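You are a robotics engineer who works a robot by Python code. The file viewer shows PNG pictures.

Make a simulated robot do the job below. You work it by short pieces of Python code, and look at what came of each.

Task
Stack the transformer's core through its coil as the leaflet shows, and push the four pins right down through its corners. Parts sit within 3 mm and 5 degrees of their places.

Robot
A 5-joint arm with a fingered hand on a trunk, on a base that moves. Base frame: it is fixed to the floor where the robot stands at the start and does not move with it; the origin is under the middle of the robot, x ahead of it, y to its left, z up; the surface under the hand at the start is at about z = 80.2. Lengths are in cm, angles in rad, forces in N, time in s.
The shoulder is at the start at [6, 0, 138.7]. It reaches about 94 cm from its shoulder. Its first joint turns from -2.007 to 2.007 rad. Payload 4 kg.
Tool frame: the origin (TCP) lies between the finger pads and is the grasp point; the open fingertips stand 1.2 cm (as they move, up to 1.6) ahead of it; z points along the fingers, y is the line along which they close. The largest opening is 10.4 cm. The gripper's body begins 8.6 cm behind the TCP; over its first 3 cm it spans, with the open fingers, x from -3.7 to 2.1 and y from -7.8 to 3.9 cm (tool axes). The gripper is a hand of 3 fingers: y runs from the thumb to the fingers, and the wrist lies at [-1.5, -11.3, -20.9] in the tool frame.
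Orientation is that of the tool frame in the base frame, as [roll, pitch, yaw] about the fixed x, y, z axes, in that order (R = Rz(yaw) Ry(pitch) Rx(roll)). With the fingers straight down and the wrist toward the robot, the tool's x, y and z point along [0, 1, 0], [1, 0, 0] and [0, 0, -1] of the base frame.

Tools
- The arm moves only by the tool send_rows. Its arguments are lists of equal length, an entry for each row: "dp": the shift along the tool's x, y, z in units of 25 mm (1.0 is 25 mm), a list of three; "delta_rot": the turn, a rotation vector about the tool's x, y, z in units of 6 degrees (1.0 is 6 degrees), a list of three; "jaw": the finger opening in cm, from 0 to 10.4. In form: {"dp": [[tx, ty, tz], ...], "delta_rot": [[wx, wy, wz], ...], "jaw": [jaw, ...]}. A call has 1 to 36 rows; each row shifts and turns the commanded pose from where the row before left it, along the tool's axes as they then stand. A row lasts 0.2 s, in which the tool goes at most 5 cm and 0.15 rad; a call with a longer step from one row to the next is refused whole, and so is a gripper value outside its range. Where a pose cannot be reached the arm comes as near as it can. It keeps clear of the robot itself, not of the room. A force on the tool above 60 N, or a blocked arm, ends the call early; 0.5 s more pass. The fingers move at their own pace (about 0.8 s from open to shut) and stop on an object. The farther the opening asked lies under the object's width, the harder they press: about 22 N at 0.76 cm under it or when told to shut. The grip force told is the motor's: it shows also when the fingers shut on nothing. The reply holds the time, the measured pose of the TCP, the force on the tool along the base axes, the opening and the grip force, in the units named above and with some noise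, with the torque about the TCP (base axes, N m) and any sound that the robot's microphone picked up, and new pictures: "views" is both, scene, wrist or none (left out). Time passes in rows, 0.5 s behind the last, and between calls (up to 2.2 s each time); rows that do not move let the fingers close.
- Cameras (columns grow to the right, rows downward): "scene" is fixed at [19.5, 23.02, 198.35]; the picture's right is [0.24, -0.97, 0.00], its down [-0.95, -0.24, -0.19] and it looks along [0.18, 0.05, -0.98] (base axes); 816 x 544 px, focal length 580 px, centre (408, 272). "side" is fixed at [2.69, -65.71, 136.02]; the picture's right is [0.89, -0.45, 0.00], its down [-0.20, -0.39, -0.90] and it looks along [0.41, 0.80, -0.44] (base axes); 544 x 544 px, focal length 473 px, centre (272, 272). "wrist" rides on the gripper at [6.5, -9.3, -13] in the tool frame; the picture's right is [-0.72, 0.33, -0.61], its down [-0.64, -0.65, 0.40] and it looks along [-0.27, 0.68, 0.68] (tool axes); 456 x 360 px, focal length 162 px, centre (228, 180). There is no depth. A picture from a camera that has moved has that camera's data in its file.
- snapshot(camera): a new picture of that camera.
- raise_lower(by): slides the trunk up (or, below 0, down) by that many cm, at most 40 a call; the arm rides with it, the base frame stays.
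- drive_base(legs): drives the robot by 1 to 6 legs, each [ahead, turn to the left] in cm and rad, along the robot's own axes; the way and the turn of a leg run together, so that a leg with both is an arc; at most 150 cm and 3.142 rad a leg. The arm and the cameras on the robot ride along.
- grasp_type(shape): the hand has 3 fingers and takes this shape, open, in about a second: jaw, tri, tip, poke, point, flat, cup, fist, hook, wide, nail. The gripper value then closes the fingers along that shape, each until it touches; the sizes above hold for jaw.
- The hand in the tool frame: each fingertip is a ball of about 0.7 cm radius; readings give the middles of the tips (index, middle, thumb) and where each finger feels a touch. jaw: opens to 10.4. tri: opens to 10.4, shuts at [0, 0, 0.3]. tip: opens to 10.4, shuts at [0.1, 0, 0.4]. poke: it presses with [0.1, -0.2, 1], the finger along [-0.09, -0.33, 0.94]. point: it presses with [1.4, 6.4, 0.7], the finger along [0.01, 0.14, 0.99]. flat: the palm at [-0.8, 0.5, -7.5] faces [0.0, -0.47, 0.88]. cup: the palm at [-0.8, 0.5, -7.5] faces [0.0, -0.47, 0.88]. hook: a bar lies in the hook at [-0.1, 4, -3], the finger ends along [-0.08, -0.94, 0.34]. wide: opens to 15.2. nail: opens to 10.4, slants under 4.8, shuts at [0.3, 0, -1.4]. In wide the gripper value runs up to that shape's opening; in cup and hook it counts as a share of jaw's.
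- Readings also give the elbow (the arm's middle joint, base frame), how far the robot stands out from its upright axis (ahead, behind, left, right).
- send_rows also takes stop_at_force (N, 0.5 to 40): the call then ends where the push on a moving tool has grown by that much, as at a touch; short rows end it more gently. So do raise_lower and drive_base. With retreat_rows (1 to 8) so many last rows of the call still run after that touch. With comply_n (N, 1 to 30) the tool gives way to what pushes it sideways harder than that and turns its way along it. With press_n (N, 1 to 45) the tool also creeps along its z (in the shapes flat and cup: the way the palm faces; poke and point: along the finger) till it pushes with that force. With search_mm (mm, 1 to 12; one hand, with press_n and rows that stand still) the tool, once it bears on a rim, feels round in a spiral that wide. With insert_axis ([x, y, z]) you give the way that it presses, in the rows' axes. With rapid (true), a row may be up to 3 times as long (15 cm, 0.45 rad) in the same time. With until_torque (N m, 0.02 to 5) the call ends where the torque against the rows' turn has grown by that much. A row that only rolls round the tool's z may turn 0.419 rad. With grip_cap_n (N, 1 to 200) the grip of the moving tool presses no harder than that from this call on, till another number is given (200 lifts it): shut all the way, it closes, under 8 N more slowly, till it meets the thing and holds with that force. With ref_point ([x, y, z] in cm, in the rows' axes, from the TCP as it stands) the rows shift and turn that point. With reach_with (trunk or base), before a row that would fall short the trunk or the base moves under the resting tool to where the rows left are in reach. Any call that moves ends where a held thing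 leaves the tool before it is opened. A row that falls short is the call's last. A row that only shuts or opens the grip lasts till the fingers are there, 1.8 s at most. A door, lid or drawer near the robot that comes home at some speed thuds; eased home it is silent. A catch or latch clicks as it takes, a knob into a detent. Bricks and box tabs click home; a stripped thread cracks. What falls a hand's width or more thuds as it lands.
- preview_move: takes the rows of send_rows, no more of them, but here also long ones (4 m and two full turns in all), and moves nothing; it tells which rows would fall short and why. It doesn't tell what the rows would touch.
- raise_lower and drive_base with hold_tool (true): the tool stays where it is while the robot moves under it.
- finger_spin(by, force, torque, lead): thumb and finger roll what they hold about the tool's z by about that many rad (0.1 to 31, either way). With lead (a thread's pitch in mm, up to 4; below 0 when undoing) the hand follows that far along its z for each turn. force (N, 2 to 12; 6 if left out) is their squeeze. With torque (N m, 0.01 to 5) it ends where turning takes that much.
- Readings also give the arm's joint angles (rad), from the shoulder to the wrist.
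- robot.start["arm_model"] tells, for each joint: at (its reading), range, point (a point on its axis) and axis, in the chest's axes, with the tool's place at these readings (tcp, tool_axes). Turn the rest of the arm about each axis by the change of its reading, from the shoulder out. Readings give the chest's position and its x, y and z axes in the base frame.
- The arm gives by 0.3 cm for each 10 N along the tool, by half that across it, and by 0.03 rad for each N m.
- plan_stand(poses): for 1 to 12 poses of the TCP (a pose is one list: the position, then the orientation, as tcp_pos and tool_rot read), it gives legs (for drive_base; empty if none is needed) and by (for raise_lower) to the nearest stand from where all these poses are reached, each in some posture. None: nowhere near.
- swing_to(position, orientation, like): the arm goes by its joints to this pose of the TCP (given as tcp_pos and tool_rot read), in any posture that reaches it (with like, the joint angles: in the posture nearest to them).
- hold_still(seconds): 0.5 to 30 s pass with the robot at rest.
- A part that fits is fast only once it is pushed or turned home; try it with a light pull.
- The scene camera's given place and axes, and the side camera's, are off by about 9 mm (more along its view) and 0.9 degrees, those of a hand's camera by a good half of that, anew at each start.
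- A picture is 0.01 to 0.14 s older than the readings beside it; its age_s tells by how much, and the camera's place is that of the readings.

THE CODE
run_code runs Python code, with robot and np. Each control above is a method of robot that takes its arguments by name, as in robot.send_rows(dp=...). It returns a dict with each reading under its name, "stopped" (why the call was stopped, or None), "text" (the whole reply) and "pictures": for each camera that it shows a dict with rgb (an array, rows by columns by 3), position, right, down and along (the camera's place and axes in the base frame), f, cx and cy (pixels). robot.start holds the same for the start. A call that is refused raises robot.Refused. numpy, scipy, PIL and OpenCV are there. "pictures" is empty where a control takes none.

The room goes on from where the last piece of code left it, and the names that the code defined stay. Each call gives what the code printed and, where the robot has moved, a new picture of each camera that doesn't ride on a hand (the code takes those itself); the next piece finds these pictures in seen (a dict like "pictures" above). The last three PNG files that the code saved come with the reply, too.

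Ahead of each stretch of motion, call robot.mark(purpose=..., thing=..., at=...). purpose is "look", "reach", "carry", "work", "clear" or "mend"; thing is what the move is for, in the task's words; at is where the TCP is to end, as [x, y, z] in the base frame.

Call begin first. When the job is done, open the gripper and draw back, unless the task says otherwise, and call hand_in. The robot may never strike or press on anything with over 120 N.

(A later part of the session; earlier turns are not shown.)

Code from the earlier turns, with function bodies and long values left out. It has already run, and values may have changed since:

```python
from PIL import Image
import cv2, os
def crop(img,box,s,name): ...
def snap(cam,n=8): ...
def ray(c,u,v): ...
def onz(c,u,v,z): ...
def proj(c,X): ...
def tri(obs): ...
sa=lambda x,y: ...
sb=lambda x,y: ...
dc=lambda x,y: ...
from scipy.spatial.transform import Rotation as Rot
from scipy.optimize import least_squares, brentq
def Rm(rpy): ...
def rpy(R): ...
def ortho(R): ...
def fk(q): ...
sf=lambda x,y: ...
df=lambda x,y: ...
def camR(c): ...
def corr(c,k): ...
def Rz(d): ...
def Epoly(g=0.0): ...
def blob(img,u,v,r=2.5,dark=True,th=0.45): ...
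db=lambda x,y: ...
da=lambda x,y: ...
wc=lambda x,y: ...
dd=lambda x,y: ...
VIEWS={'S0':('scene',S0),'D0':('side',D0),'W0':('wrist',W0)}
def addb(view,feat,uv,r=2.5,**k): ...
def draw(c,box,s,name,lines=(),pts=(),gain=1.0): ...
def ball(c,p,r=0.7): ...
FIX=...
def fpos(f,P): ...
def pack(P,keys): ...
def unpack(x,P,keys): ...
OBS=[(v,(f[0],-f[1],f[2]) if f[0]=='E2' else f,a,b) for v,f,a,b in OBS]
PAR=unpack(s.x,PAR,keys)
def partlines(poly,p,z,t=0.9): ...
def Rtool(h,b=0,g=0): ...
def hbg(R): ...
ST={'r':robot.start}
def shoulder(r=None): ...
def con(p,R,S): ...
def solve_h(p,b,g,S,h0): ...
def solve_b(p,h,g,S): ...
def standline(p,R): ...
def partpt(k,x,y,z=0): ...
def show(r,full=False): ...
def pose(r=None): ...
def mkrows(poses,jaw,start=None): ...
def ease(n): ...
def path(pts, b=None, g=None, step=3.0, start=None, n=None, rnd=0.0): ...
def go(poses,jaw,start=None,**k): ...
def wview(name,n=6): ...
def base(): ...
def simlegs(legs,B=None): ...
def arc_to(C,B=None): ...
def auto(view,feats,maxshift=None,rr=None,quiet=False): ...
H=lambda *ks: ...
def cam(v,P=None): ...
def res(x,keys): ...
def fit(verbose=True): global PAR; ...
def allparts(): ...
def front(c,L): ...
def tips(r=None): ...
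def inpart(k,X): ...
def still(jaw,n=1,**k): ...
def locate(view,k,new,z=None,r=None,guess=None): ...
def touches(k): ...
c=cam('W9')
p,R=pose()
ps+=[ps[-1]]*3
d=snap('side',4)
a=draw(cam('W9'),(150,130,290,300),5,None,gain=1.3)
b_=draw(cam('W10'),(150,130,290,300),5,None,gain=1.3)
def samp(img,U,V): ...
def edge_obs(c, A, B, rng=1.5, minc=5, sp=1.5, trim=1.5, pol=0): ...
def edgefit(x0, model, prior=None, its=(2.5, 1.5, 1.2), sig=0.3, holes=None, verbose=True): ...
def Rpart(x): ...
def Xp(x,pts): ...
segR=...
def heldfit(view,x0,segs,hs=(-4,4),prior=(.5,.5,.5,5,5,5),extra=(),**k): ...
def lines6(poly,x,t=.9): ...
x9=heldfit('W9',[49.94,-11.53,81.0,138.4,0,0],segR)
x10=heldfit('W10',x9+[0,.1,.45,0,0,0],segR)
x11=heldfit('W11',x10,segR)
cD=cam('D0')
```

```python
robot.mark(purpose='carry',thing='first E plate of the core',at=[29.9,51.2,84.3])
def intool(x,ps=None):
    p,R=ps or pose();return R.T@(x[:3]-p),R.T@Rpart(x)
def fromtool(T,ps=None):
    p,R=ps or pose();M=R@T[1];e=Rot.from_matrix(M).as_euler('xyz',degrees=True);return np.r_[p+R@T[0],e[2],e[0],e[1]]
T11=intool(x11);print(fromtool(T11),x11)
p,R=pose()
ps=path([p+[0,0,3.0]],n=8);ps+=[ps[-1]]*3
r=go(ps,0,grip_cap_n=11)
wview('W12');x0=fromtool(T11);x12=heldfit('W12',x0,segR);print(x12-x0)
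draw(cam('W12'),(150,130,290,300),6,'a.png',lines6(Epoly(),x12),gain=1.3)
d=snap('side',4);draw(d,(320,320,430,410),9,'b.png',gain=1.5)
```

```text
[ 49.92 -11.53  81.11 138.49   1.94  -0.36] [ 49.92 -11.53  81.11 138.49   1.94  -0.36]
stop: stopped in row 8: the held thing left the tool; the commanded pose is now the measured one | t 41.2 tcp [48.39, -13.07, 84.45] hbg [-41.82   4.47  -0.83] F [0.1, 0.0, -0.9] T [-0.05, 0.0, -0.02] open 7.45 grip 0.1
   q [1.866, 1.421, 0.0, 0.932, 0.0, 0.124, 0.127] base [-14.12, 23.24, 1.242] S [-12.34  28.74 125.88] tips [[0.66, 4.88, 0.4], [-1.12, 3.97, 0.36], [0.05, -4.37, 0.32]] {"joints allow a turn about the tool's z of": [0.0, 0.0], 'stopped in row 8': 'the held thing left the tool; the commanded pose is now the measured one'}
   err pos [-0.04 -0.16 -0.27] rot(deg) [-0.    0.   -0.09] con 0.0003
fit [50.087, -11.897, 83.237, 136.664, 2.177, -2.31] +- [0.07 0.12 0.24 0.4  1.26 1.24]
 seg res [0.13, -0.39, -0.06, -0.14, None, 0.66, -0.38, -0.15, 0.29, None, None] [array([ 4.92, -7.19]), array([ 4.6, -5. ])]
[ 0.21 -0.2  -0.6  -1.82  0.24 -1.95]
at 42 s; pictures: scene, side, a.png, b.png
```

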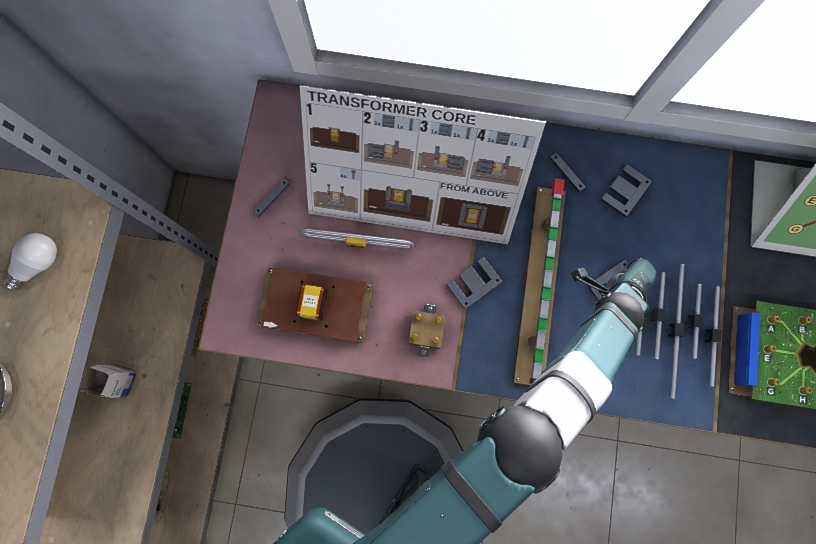

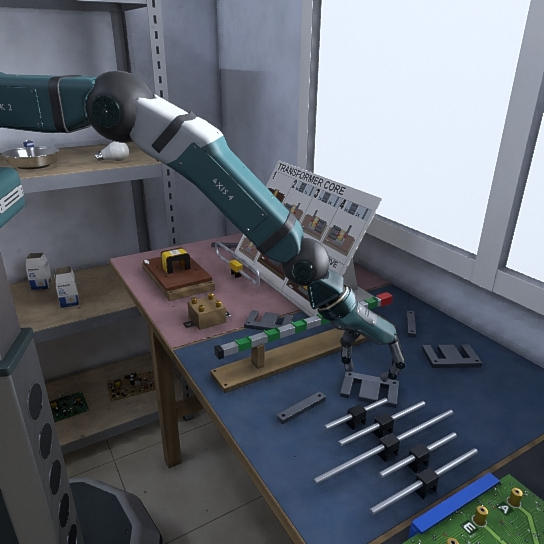

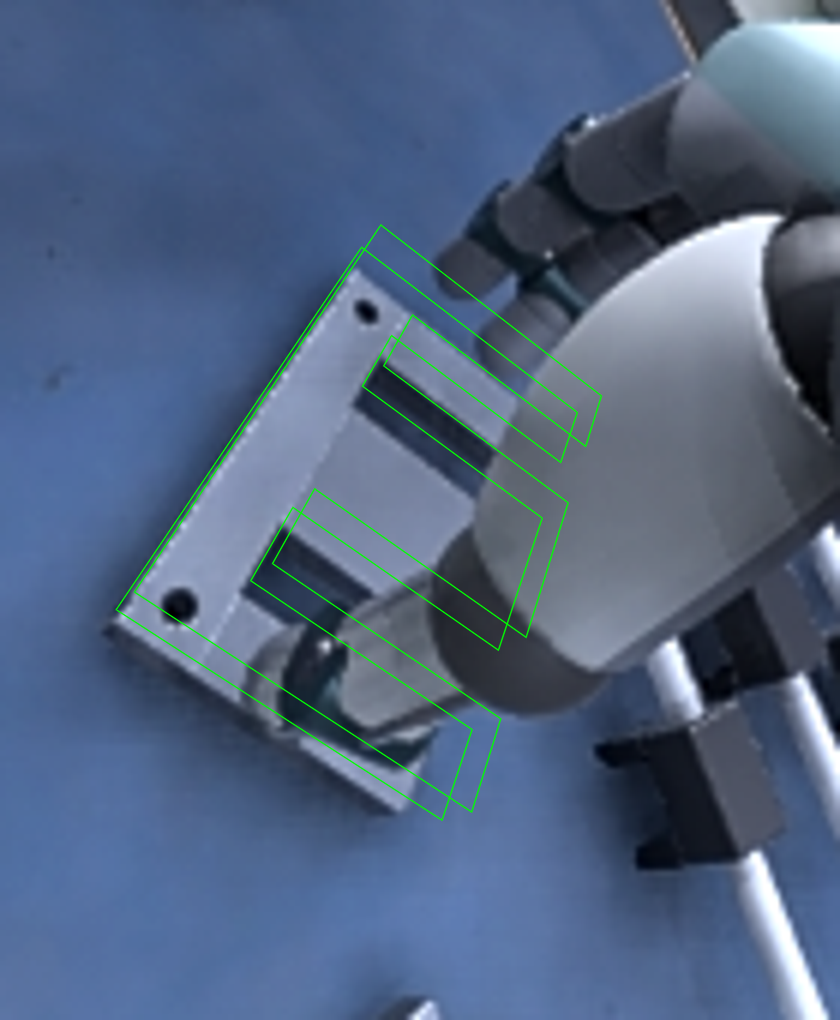

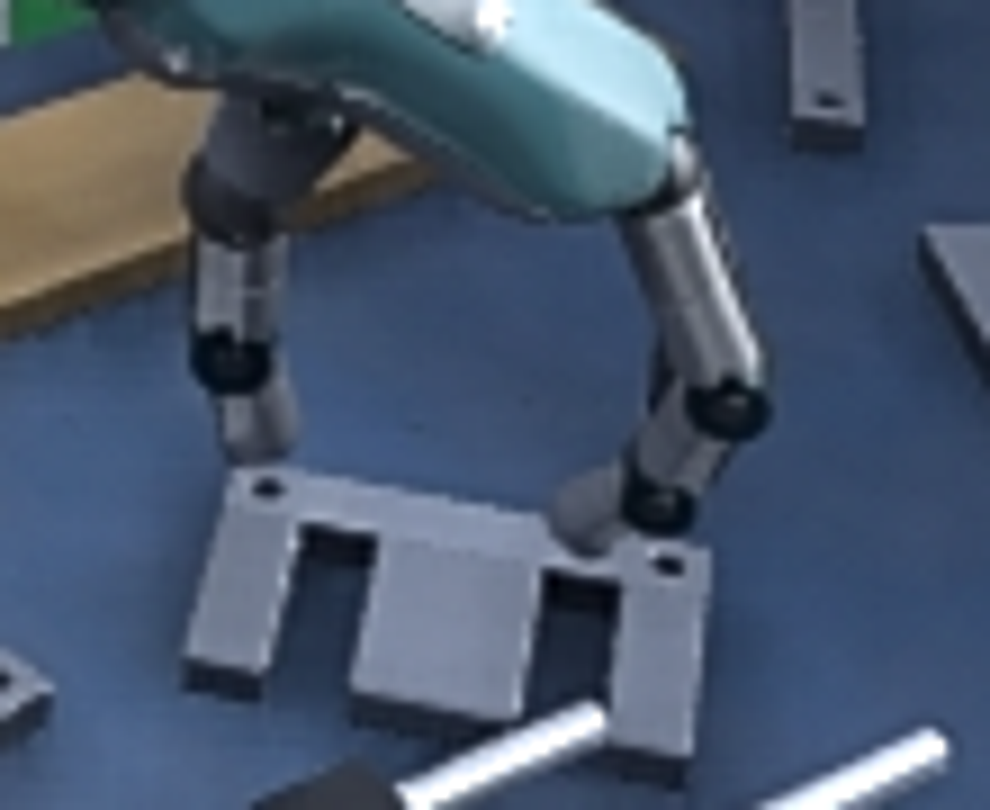

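```python
robot.mark(purpose='mend',thing='first E plate of the core',at=[50.5,-14.6,81.3])
g12=[(150+367/6,130+311/6),(150+180/6,130+606/6)]
PAR['E2c']=locate('W12','E2','E2c',guess=g12)
VIEWS['D2']=('side',snap('side',6))
xs=heldfit('W12',np.r_[PAR['E2c'][:2],81.0,PAR['E2c'][2],0,0],segR[:2]+segR[3:4]+segR[6:7],prior=(.5,.5,.03,3,.01,.01))
PAR['E2c']=xs[[0,1,3]]
tgt=partpt('E2c',-1.75,1.85);hE=PAR['E2c'][2]-180
g=0;b=solve_b(tgt,hE,g,shoulder());print(tgt,b)
ps=path([[tgt[0],tgt[1],82.6]],b=b,g=g,n=4);ps+=[ps[-1]]*2
r=go(ps,6.7,grip_cap_n=200)
print(inpart('E2c',tips()))
wview('W13');locate('W13','E2c','now')
c=cam('W13');draw(c,(150,130,290,300),6,'a.png',partlines(Epoly(),PAR['E2c'],81.0,.9)+[ball(c,p) for p in tips()],gain=1.3)
VIEWS['D1']=('side',snap('side',8));c=cam('D1');draw(c,(335,335,425,410),13,'b.png',[ball(c,p) for p in tips()],gain=1.5)
```

```text
E2c [ 50.09 -12.33 136.54] len 7.9871903906473625
fit [50.1, -12.341, 81.001, 136.546, 0.0, -0.0] +- [0.01 0.01 0.03 0.15 0.01 0.01]
 seg res [-0.12, 0.01, 0.09, 0.12] [array([ 0.03, -0.02]), array([0.01, 0.03])]
[ 50.1  -14.89  81.01] 5.2986978088287175
stop: None | t 44.1 tcp [50.26, -14.75, 82.57] hbg [-43.43   5.5   -0.09] F [0.0, -0.4, -0.2] T [-0.05, 0.0, -0.02] open 6.67 grip 0.0
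   q [1.873, 1.593, 0.0, 0.62, 0.0, 0.274, 0.154] base [-14.12, 23.24, 1.242] S [-12.35  28.73 125.88] tips [[0.65, 3.96, 0.4], [-1.15, 4.05, 0.35], [0.01, -4.05, 0.28]] {'mean force': [0.24, -0.22, -0.22], "joints allow a turn about the tool's z of": [0.0, 0.0]}
   err pos [ 0.16  0.14 -0.03] rot(deg) [ 0.08 -0.2   0.03] con 0.0015
[[-5.73  0.95  1.23]
 [-5.82  2.75  1.1 ]
 [ 2.28  1.6   1.27]]
now [ 50.02 -12.31 136.31] len 8.047078026894257
at 44 s; pictures: scene, side, a.png, b.png
```

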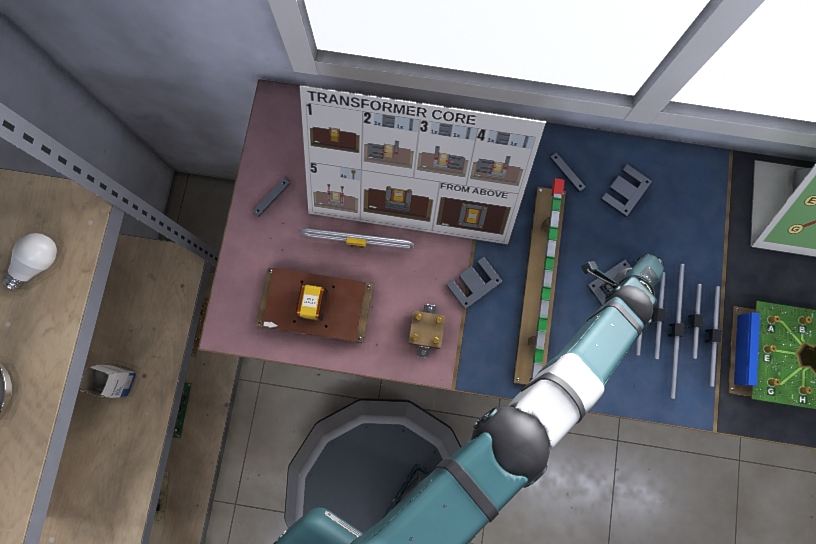

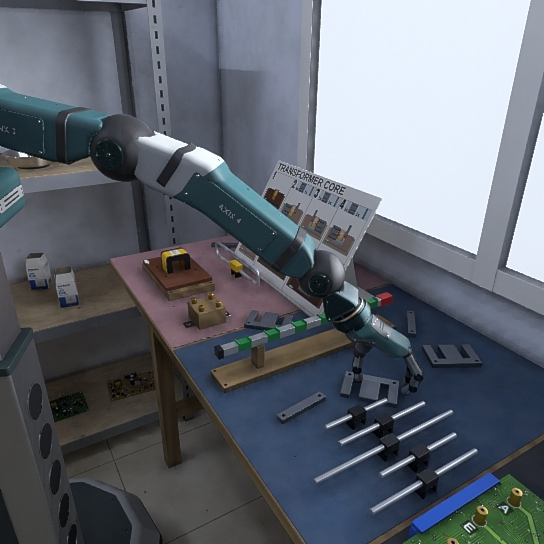

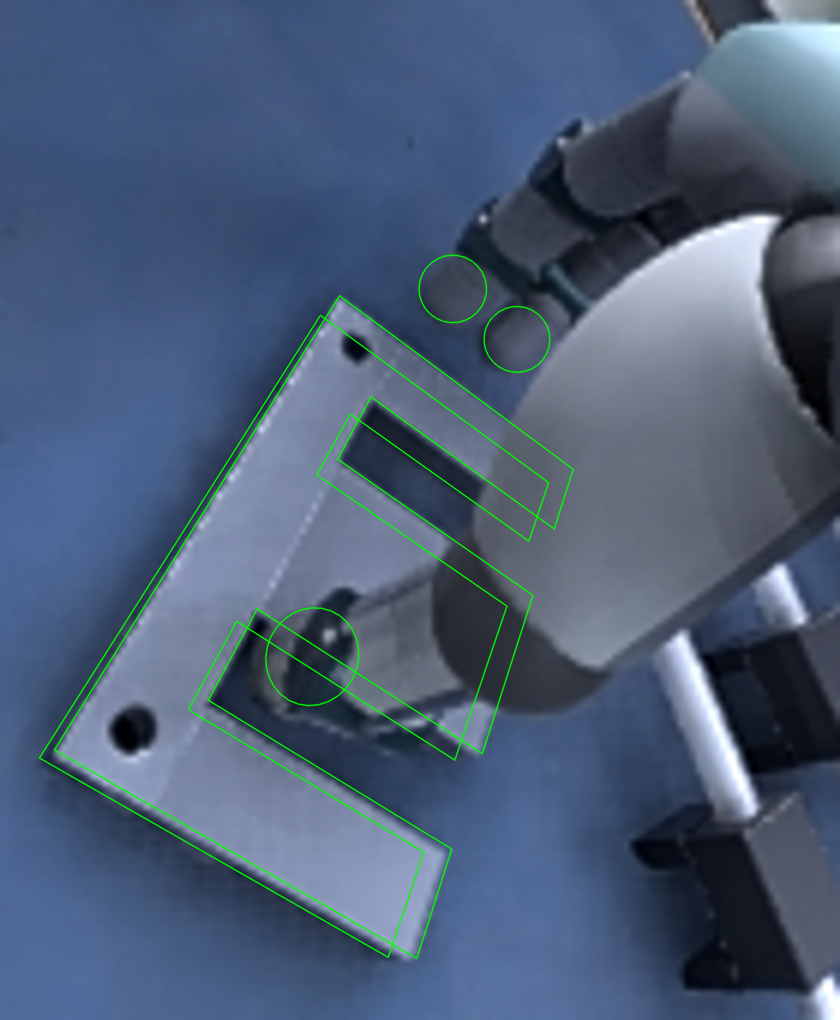

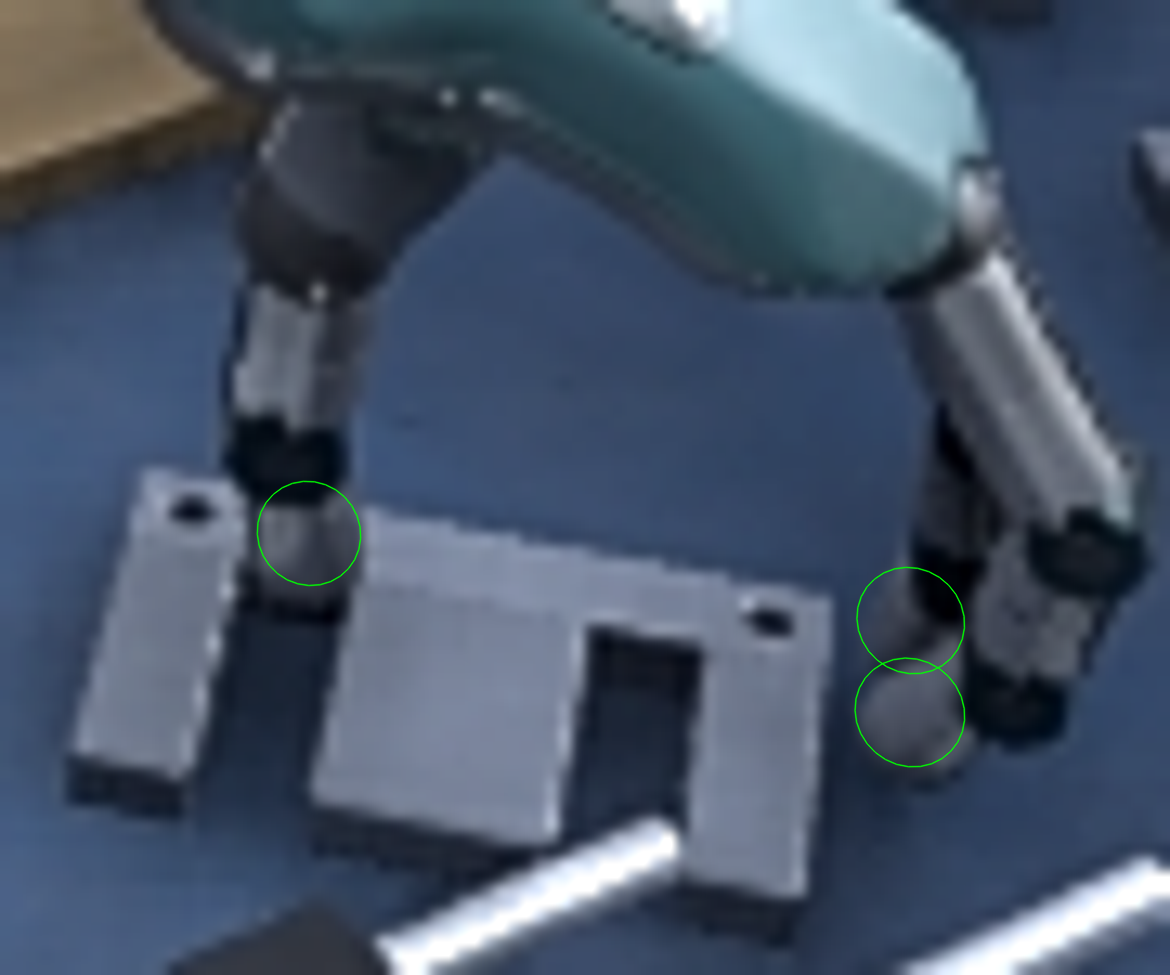

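```python
p,R=pose();d=Rz(PAR['E2c'][2])@np.array([0.0,0.25,0])
ps=path([p+d+[0,0,-.3]],g=-0.7,n=1);ps+=path([p+d+[0,0,-1.4]],start=ps[-1],n=5)
r=go(ps,6.7,stop_at_force=3.0)
print(inpart('E2c',tips()),touches('E2c'))
wview('W14');locate('W14','E2c','now')
c=cam('W14');draw(c,(140,130,290,320),6,'a.png',partlines(Epoly(),PAR['E2c'],81.0,.9)+[ball(c,p) for p in tips()],gain=1.3)
```

```text
stop: stopped in row 6: the force on the tool changed by as much as was asked; the commanded pose now lies on the row's line, as far along as the tool got | t 45.8 tcp [50.11, -14.91, 81.6] hbg [-43.45   5.33  -0.95] F [-1.3, 1.2, 0.7] T [-0.03, -0.03, 0.01] open 6.84 grip 0.1
   q [1.876, 1.623, 0.0, 0.595, 0.0, 0.257, 0.152] base [-14.12, 23.24, 1.242] S [-12.36  28.75 125.87] tips [[0.65, 3.96, 0.4], [-1.15, 4.05, 0.35], [0.05, -4.25, 0.19]] {'touch': [None, [-1.43, 4.1, 1.21], [0.09, -3.51, 0.28]], "joints allow a turn about the tool's z of": [0.0, 0.0], 'stopped in row 6': "the force on the tool changed by as much as was asked; the commanded pose now lies on the row's line, as far along as the tool got"}
   err pos [0.02 0.02 0.43] rot(deg) [-0.29 -0.06  0.18] con -0.0013
[[-5.74  1.17  0.31]
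 [-5.83  2.97  0.2 ]
 [ 2.47  1.79  0.33]] [None, array([-5.9 ,  3.17, -0.68]), array([1.73, 1.74, 0.26])]
now [ 50.14 -12.3  136.52] len 7.983623064032232
at 46 s; pictures: scene, side, a.png
```

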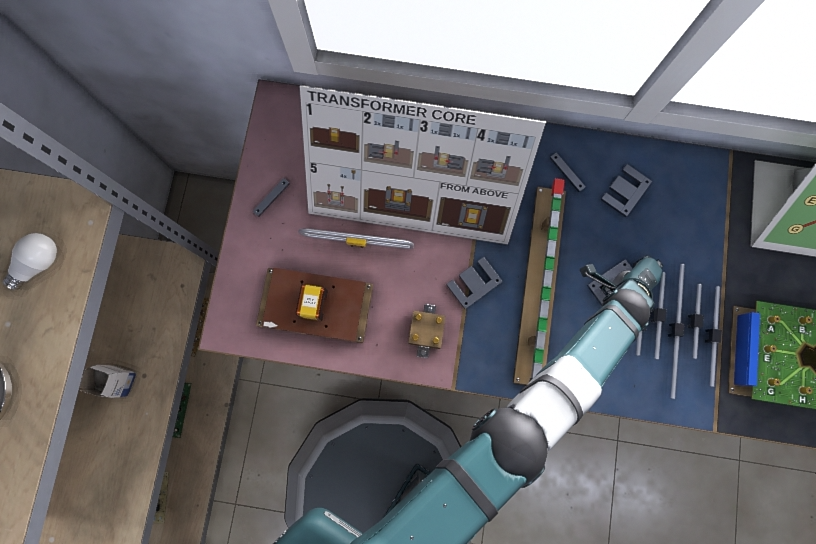

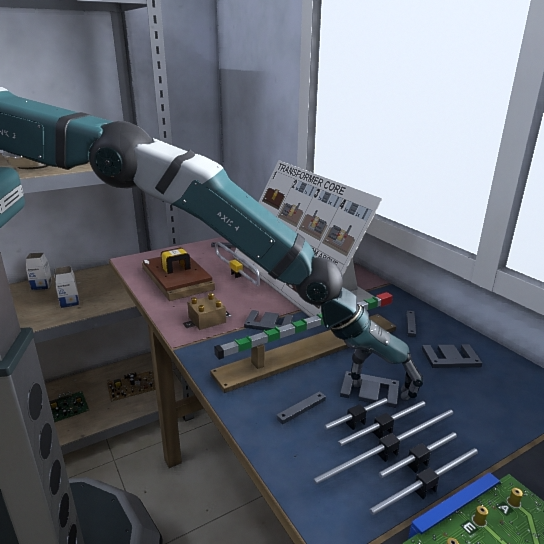

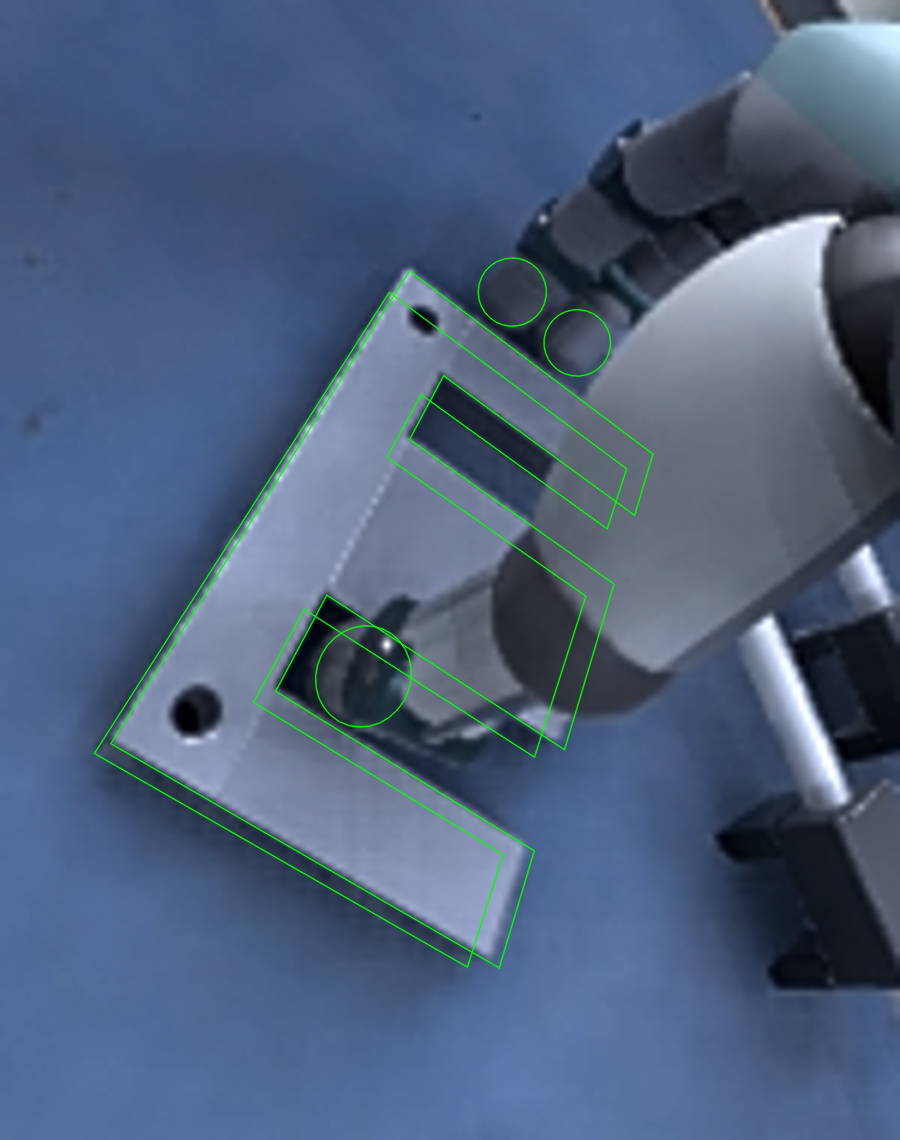

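```python
p,R=pose()
ps=path([p-0.12*R[:,1]+[0,0,-.22]],g=-2.2,n=2)
r=go(ps+[ps[-1]]*2,6.7)
print(inpart('E2c',tips()),touches('E2c'))
r=still(0,5,grip_cap_n=16)
print(inpart('E2c',tips()),touches('E2c'))
wview('W15')
segR=[((-4.8,-.8),(4.8,-.8)),((4.8,-.8),(4.8,5.6)),((-4.8,-.8),(-4.8,.8)),((1.6,.8),(3.2,.8)),((3.2,3.5),(3.2,5.6)),((-3.2,.8),(-1.6,.8)),((-3.2,.8),(-3.2,3.2)),((-1.57,.8),(-1.57,3.6)),((3.2,5.6),(4.8,5.6))]
e=locate('W15','E2c','now');x15=heldfit('W15',[e[0],e[1],81,e[2],0,0],segR);T15=intool(x15)
p,R=pose()
ps=path([p+[0,0,1.2]],n=6);ps+=[ps[-1]]*4
r=go(ps,0)
wview('W16');x0=fromtool(T15);x16=heldfit('W16',x0,segR);print(x16-x0)
draw(cam('W16'),(140,130,290,320),6,'a.png',lines6(Epoly(),x16),gain=1.3)
d=snap('side',6);draw(d,(335,335,425,410),13,'b.png',gain=1.5)
```

```text
stop: None | t 46.7 tcp [49.89, -14.74, 81.52] hbg [-43.35   5.39  -1.75] F [-0.8, 1.4, 4.1] T [0.13, 0.17, -0.03] open 6.71 grip 0.0
   q [1.876, 1.604, 0.0, 0.642, 0.0, 0.213, 0.15] base [-14.12, 23.24, 1.242] S [-12.38  28.76 125.88] tips [[0.65, 3.96, 0.4], [-1.15, 4.05, 0.35], [-0.05, -4.13, 0.3]] {'mean force': [-0.42, 0.56, 4.97], 'touch': [None, None, [-0.47, -4.33, 1.02]], "joints allow a turn about the tool's z of": [0.0, 0.0]}
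   err pos [-0.13  0.09  0.14] rot(deg) [ 0.35  0.29 -0.21] con -0.0008
[[-5.46  1.19  0.29]
 [-5.56  2.99  0.17]
 [ 2.62  1.91  0.08]] [None, None, array([ 2.8 ,  2.27, -0.69])]
stop: None | t 48.2 tcp [49.86, -14.73, 81.52] hbg [-43.41   5.33  -1.75] F [-0.4, 1.3, 4.9] T [0.14, 0.18, -0.03] open 5.69 grip 16.3
   q [1.876, 1.604, 0.0, 0.642, 0.0, 0.215, 0.15] base [-14.12, 23.24, 1.242] S [-12.4   28.77 125.88] tips [[0.69, 3.26, 0.46], [-1.1, 3.33, 0.45], [-0.11, -4.07, 0.25]] {'mean force': [-0.5, 0.56, 4.16], 'touch': [[0.56, 2.92, 0.38], [-1.07, 2.88, 0.37], [-0.14, -3.66, 0.49]], "joints allow a turn about the tool's z of": [0.0, 0.0]}
[[-4.74  1.17  0.21]
 [-4.81  2.95  0.06]
 [ 2.59  1.99  0.12]] [array([-4.4 ,  1.3 ,  0.27]), array([-4.36,  2.93,  0.13]), array([ 2.17,  2.  , -0.11])]
now [ 49.94 -12.18 136.61] len 8.048075635202
fit [49.954, -12.221, 80.917, 136.865, -0.593, 1.31] +- [0.01 0.02 0.05 0.13 0.61 0.4 ]
 seg res [-0.19, -0.05, -0.11, 0.29, 0.06, 0.12, -0.09, 0.65, -0.07] [array([-0.  , -0.05]), array([ 0.1 , -0.06])]
stop: None | t 50.3 tcp [49.97, -14.77, 82.54] hbg [-43.38   5.45  -2.03] F [0.6, -0.1, -4.0] T [0.02, -0.07, -0.01] open 5.72 grip 15.6
   q [1.876, 1.56, 0.0, 0.702, 0.0, 0.192, 0.15] base [-14.12, 23.24, 1.242] S [-12.31  28.72 125.88] tips [[0.58, 3.4, 0.41], [-1.1, 3.33, 0.45], [0.03, -3.89, 0.34]] {'mean force': [-0.15, -0.26, -3.63], 'touch': [[0.7, 3.04, 0.47], [-1.14, 2.96, 0.44], [-0.02, -3.4, 0.35]], "joints allow a turn about the tool's z of": [0.0, 0.0]}
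   err pos [ 0.11 -0.04 -0.18] rot(deg) [-0.11 -0.29 -0.16] con -0.0009
fit [50.157, -12.343, 81.882, 136.88, -2.032, 2.079] +- [0.01 0.02 0.06 0.15 0.68 0.46]
 seg res [-0.24, -0.03, -0.12, 0.28, 0.05, 0.17, -0.06, 0.8, -0.08] [array([-0.01, -0.03]), array([ 0.33, -0.08])]
[ 0.09 -0.08 -0.05 -0.01 -1.33  0.48]
at 50 s; pictures: scene, side, a.png, b.png
```

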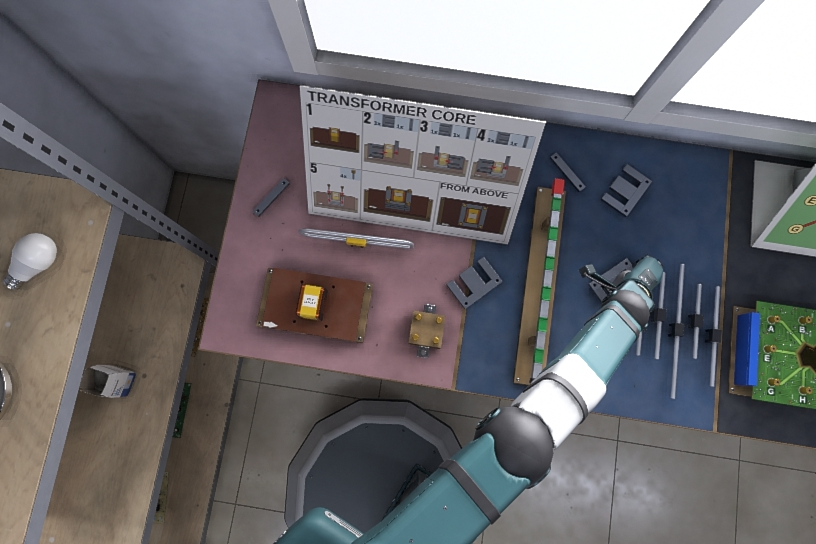

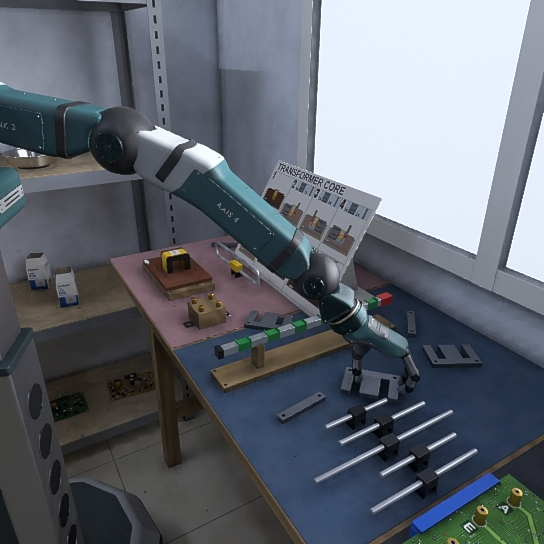

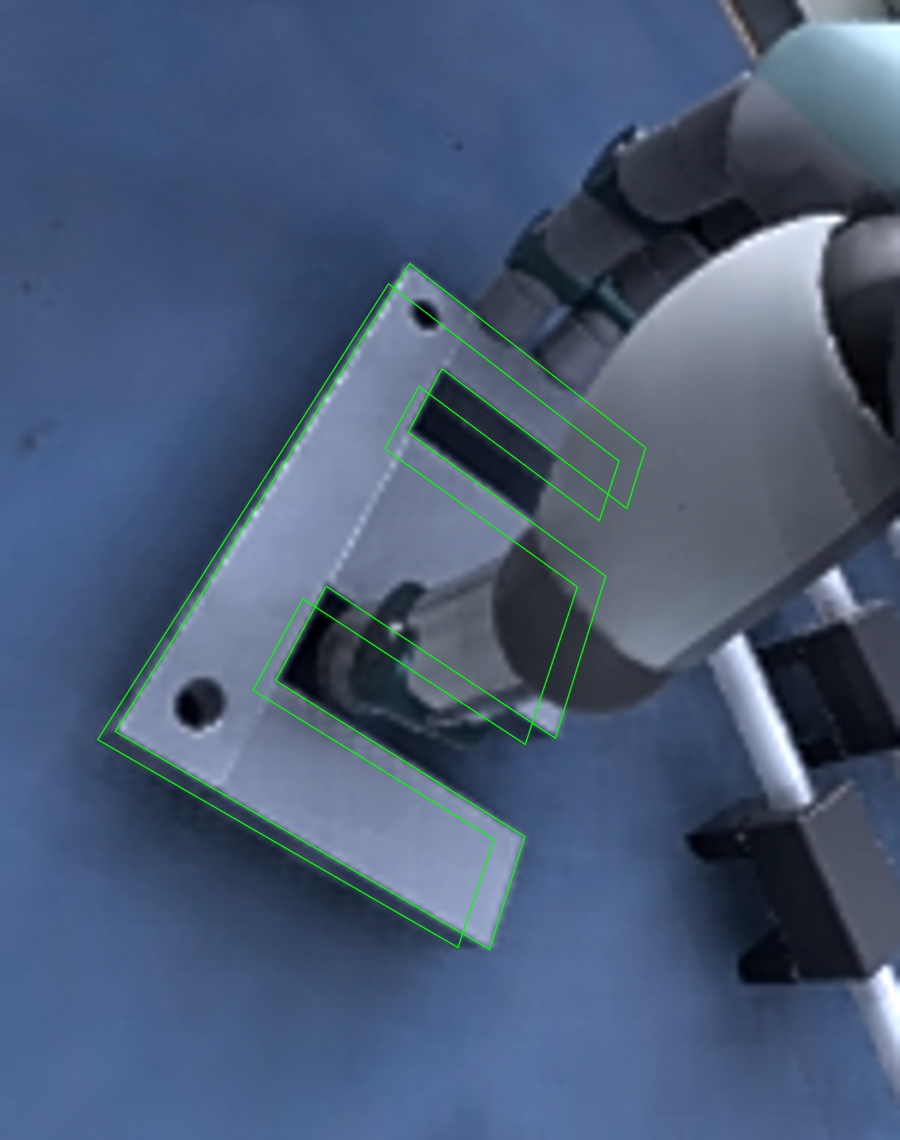

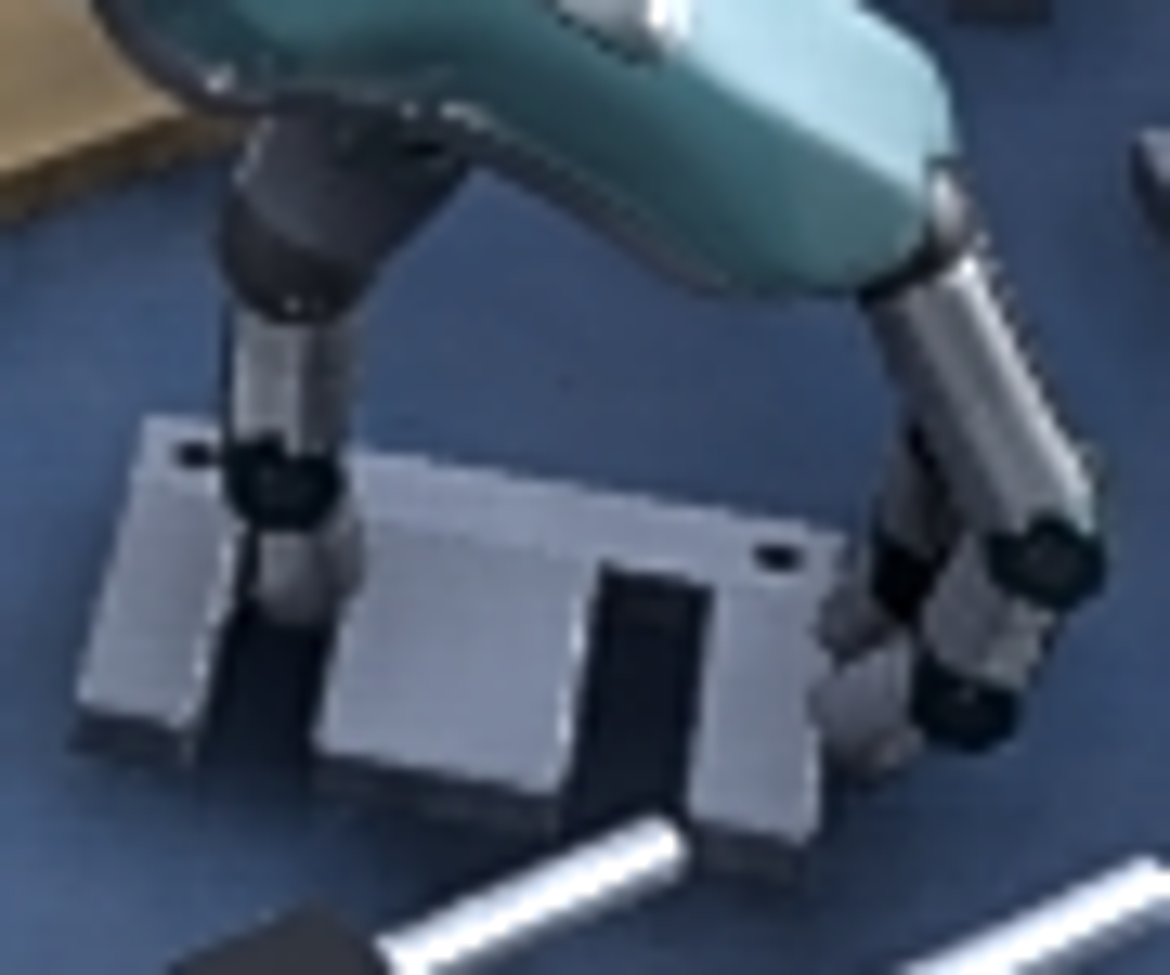

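```python
robot.mark(purpose='carry',thing='first E plate of the core',at=[31.5,51.5,84.5])
T16=intool(x16);p,R=pose()
ps=path([p+[-.5,.4,2.5]],n=5);ps+=[ps[-1]]*3
r=go(ps,0)
wview('W17');x0=fromtool(T16);x17=heldfit('W17',x0,segR);print(x17-x0)
# thickness from the near end face in the wrist pictures of the plate at rest
for v in ('W5','W4'):
    c=cam(v);z=[edgefit([z0],lambda x:[(c,partpt('E2',4.8,-.7,x[0]),partpt('E2',4.8,1.0,x[0]))],its=(1.2,1.),verbose=False)[0] for z0 in (0,-.9)];print(v,z)
FP=lambda pts:np.array([fpos(('F',)+tuple(q),PAR) for q in pts])
def coil_lines(a=3.1,b=2.3,wa=1.75,wh=3.3,h=4.5):
    return [FP([(-a,s*b,0),(-a,s*b,h),(a,s*b,h),(a,s*b,0),(wa,s*b,0),(wa,s*b,wh),(-wa,s*b,wh),(-wa,s*b,0),(-a,s*b,0)]) for s in (-1,1)]+[FP([(-6,-9,0),(6,-9,0),(6,9,0),(-6,9,0),(-6,-9,0)])]
draw(cam('D0'),(138,238,220,305),14,'a.png',coil_lines(),gain=1.6)
draw(cam('S0'),(252,262,378,348),10,'b.png',coil_lines(),gain=1.3)
```

```text
stop: None | t 52.0 tcp [49.41, -14.4, 84.87] hbg [-43.39   5.56  -2.03] F [-0.1, -0.7, -3.7] T [-0.05, -0.03, 0.0] open 5.72 grip 16.1
   q [1.874, 1.456, 0.0, 0.845, 0.0, 0.154, 0.15] base [-14.12, 23.24, 1.242] S [-12.31  28.72 125.88] tips [[0.58, 3.4, 0.41], [-1.1, 3.33, 0.45], [0.03, -3.89, 0.34]] {'mean force': [-0.19, 0.08, -3.35], 'touch': [[0.57, 3.05, 0.42], [-1.08, 2.89, 0.36], [0.03, -3.42, 0.34]], "joints allow a turn about the tool's z of": [0.0, 0.0]}
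   err pos [-0.06 -0.03 -0.17] rot(deg) [ 0.08 -0.08 -0.09] con 0.0014
fit [49.631, -11.992, 84.386, 136.862, -2.397, 1.391] +- [0.01 0.02 0.06 0.15 0.68 0.43]
 seg res [-0.2, -0.05, -0.15, 0.21, -0.08, 0.1, -0.07, 0.64, -0.05] [array([ 0.03, -0.1 ]), array([-0.68,  0.08])]
[ 0.03 -0.02  0.17 -0.01 -0.25 -0.69]
W5 [np.float64(-0.01685487342697623), np.float64(-0.964213304446808)]
W4 [np.float64(-0.015651977516847423), np.float64(-0.8283875828836431)]
at 52 s; pictures: scene, side, a.png, b.png
```

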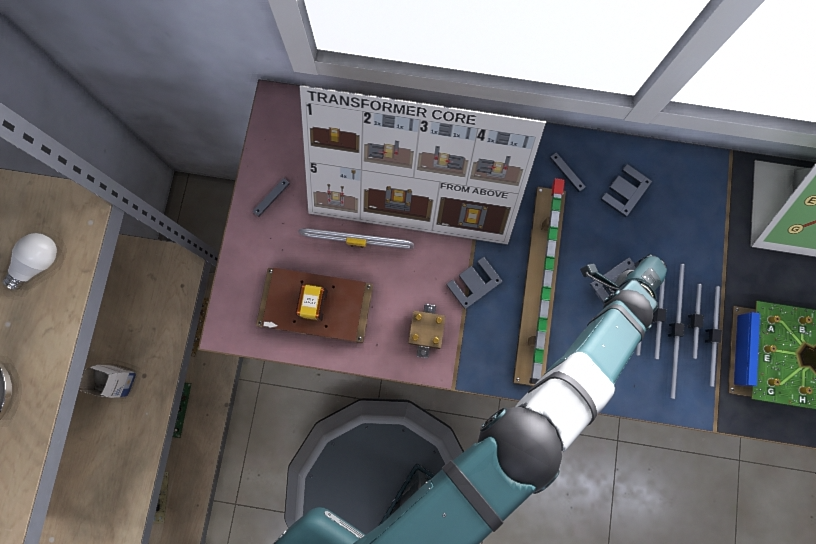

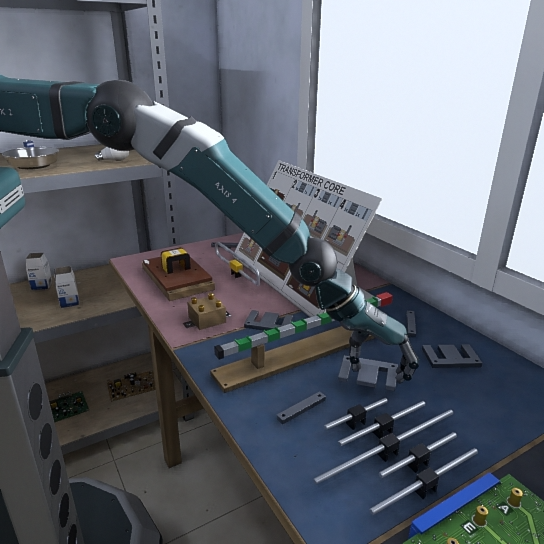

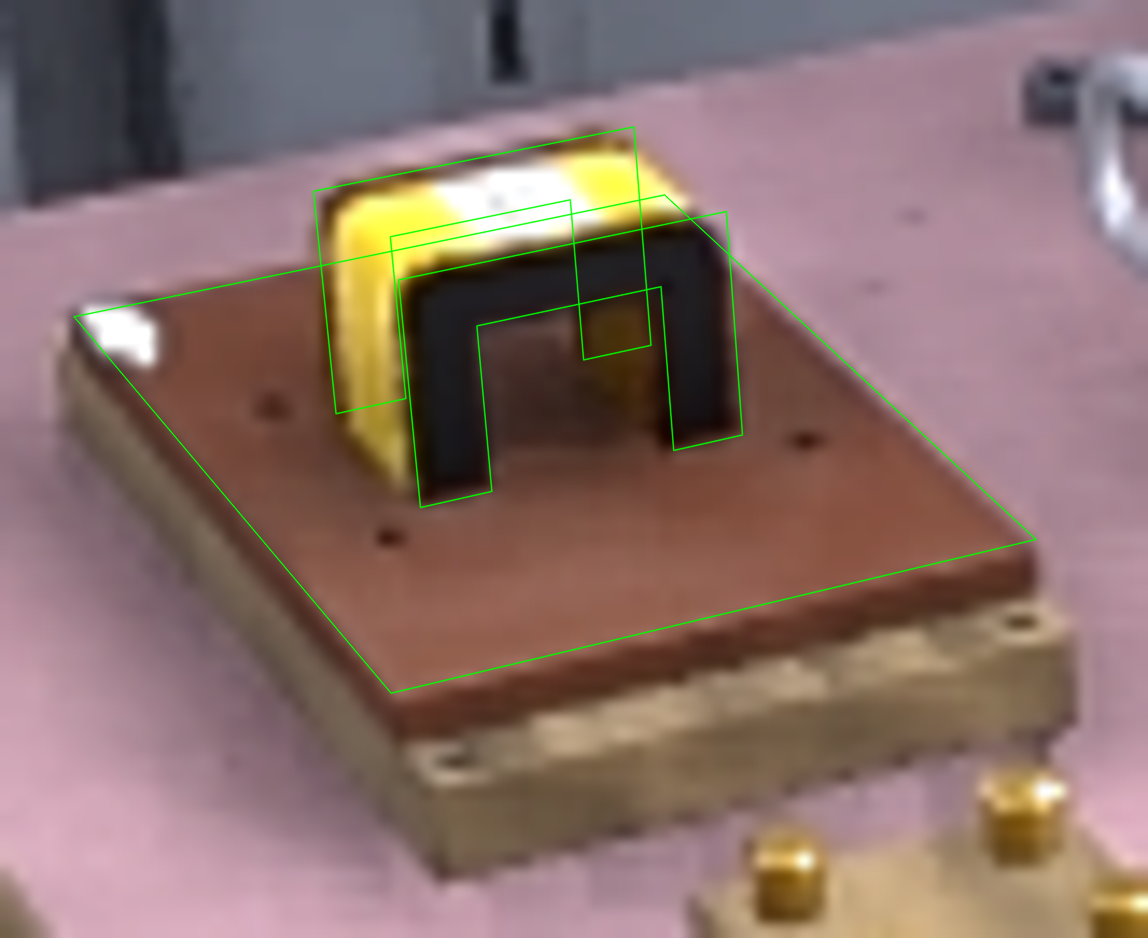

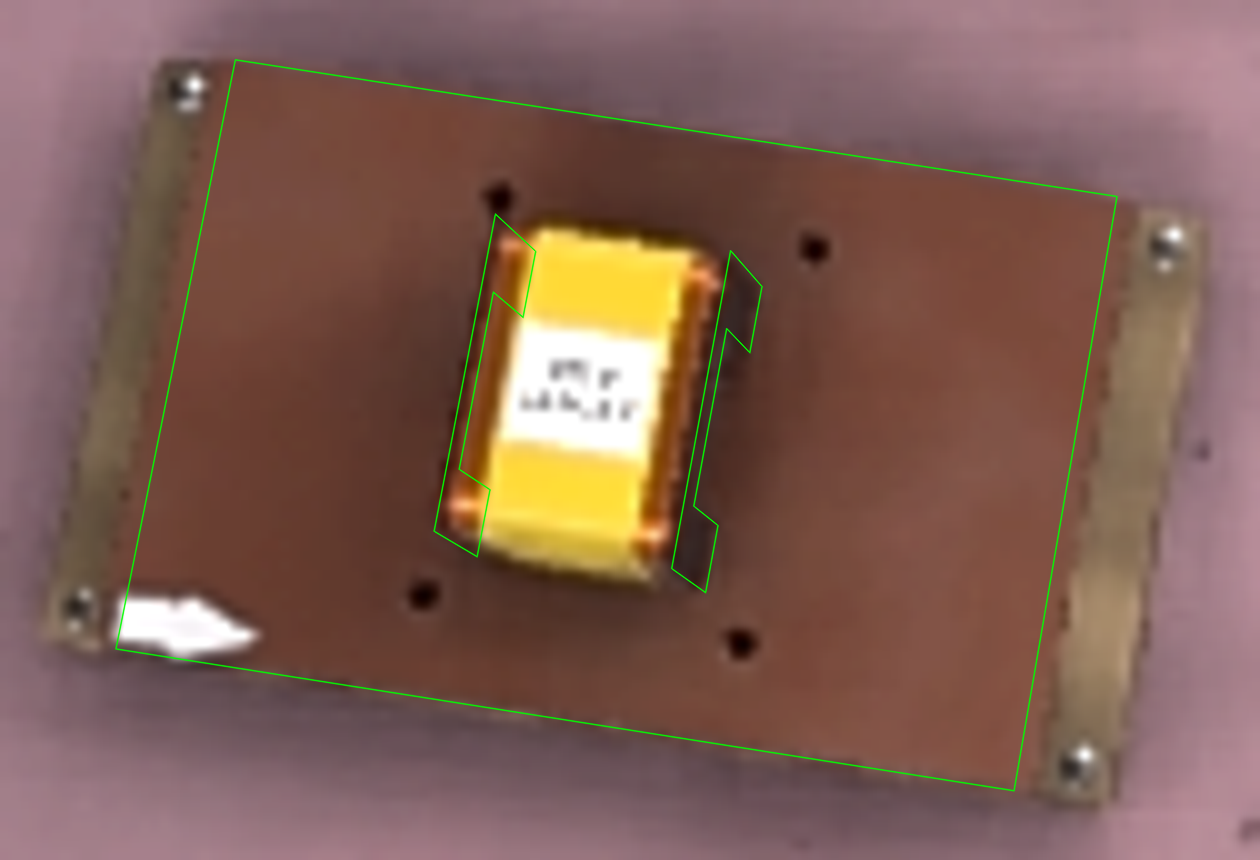

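```python
PAR0=dict(PAR)
e2c_old=PAR.pop('E2c');PAR.pop('E2b')
ZT=[81.22,.03]
def res(x,keys):
    P=unpack(x,PAR,keys);C={v:cam(v,P) for v in set([o[0] for o in OBS]+[o[0] for o in FIX])};r=[]
    for v,f,a,b in OBS: r+=list((proj(C[v],fpos(f,P))[0]-[a,b])/.2)
    for v,X,a,b,s in FIX: r+=list((proj(C[v],X)[0]-[a,b])/s)
    for k,s in (('scene',1),('side',1),('wrist',.6)): r+=list(P[k]/(s*np.array([.55,.55,.9,.55,.55,.55])))
    for k in P:
        if k[0]=='n': r+=list(P[k]/np.array([.06,.06,.06,.1,.1,.1]))
    r+=[(P['zt'][0]-ZT[0])/ZT[1]/3]*9
    return np.array(r)
fit()
def circ(x0,y0,r=.3,n=10):
    a=np.linspace(0,2*np.pi,n+1);return np.c_[x0+r*np.cos(a),y0+r*np.sin(a)]
segR=[((-4.8,-.8),(4.8,-.8)),((4.8,-.8),(4.8,5.6)),((-4.8,-.8),(-4.8,.8)),((1.55,.8),(3.2,.8)),((3.2,3.5),(3.2,5.6)),((-3.2,.8),(-1.55,.8)),((-3.2,.8),(-3.2,3.2)),((-1.52,.8),(-1.52,3.6)),((3.2,5.6),(4.8,5.6))]
x15=heldfit('W15',x15+[0,0,.2,0,0,0],segR,hs=(-4,));x16=heldfit('W16',x16+[0,0,.2,0,0,0],segR,hs=(-4,));x17=heldfit('W17',x17+[0,0,.2,0,0,0],segR,hs=(-4,))
for v,x in (('W15',x15),('W16',x16),('W17',x17)):
    T=intool(x,VIEWS[v][1]['pose']);print(v,T[0],fromtool(T))
c=cam('W17');draw(c,(140,130,290,320),6,'a.png',lines6(Epoly(),x17,1.0)+[Xp(x17,np.c_[circ(s,0,.3,24),np.zeros(25)]) for s in(-4,4)]+[ball(c,p) for p in tips()],gain=1.3)
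```

```text
scene [ 0.1  -0.32  0.66 -0.29  0.24  0.89] +- [0.35 0.42 0.21 0.2  0.17 0.21]
side [ 0.08  0.42  0.09  0.27 -0.16 -0.63] +- [0.31 0.19 0.16 0.11 0.19 0.11]
wrist [ 0.83  0.2  -0.55 -0.65 -0.    0.15] +- [0.11 0.09 0.07 0.18 0.16 0.17]
E1 [ 40.75  12.37 -40.51] +- [0.1  0.09 0.44]
E2 [ 50.29 -11.73 139.25] +- [0.1  0.09 0.24]
E3 [ 68.01 -15.05 -24.33] +- [0.11 0.11 0.32]
I1 [ 50.36  59.47 -27.18] +- [0.24 0.14 0.51]
I2 [70.07 -0.07 50.55] +- [0.09 0.11 0.28]
I3 [ 35.18 -12.87  11.32] +- [0.1  0.11 0.35]
F [30.35 44.54  4.33] +- [0.18 0.14 0.31]
zt [81.2] +- [0.03]
zF [83.15] +- [0.11]
fit [49.91, -12.189, 81.107, 136.875, -1.002, 1.034] +- [0.01 0.02 0.06 0.17 0.69 0.48]
 seg res [-0.21, -0.08, -0.1, 0.23, 0.07, 0.12, -0.04, 1.0, -0.08] [array([ 0.01, -0.08])]
fit [50.111, -12.309, 82.075, 136.882, -2.545, 1.699] +- [0.01 0.02 0.06 0.17 0.63 0.48]
 seg res [-0.25, -0.06, -0.07, 0.23, 0.1, 0.19, 0.01, 1.06, -0.05] [array([-0.02, -0.02])]
fit [49.584, -11.97, 84.521, 136.94, -2.17, 1.65] +- [0.01 0.02 0.06 0.16 0.66 0.49]
 seg res [-0.21, 0.0, -0.12, 0.19, -0.06, 0.1, -0.05, 1.0, -0.04] [array([-0.  , -0.08])]
W15 [ 1.84 -1.72  0.53] [ 49.46 -11.86  84.46 136.9   -1.23   1.32]
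W16 [ 1.84 -1.6   0.59] [ 49.55 -11.94  84.41 136.88  -2.66   1.7 ]
W17 [ 1.85 -1.55  0.48] [ 49.58 -11.97  84.52 136.94  -2.17   1.65]
at 52 s; pictures: a.png
```

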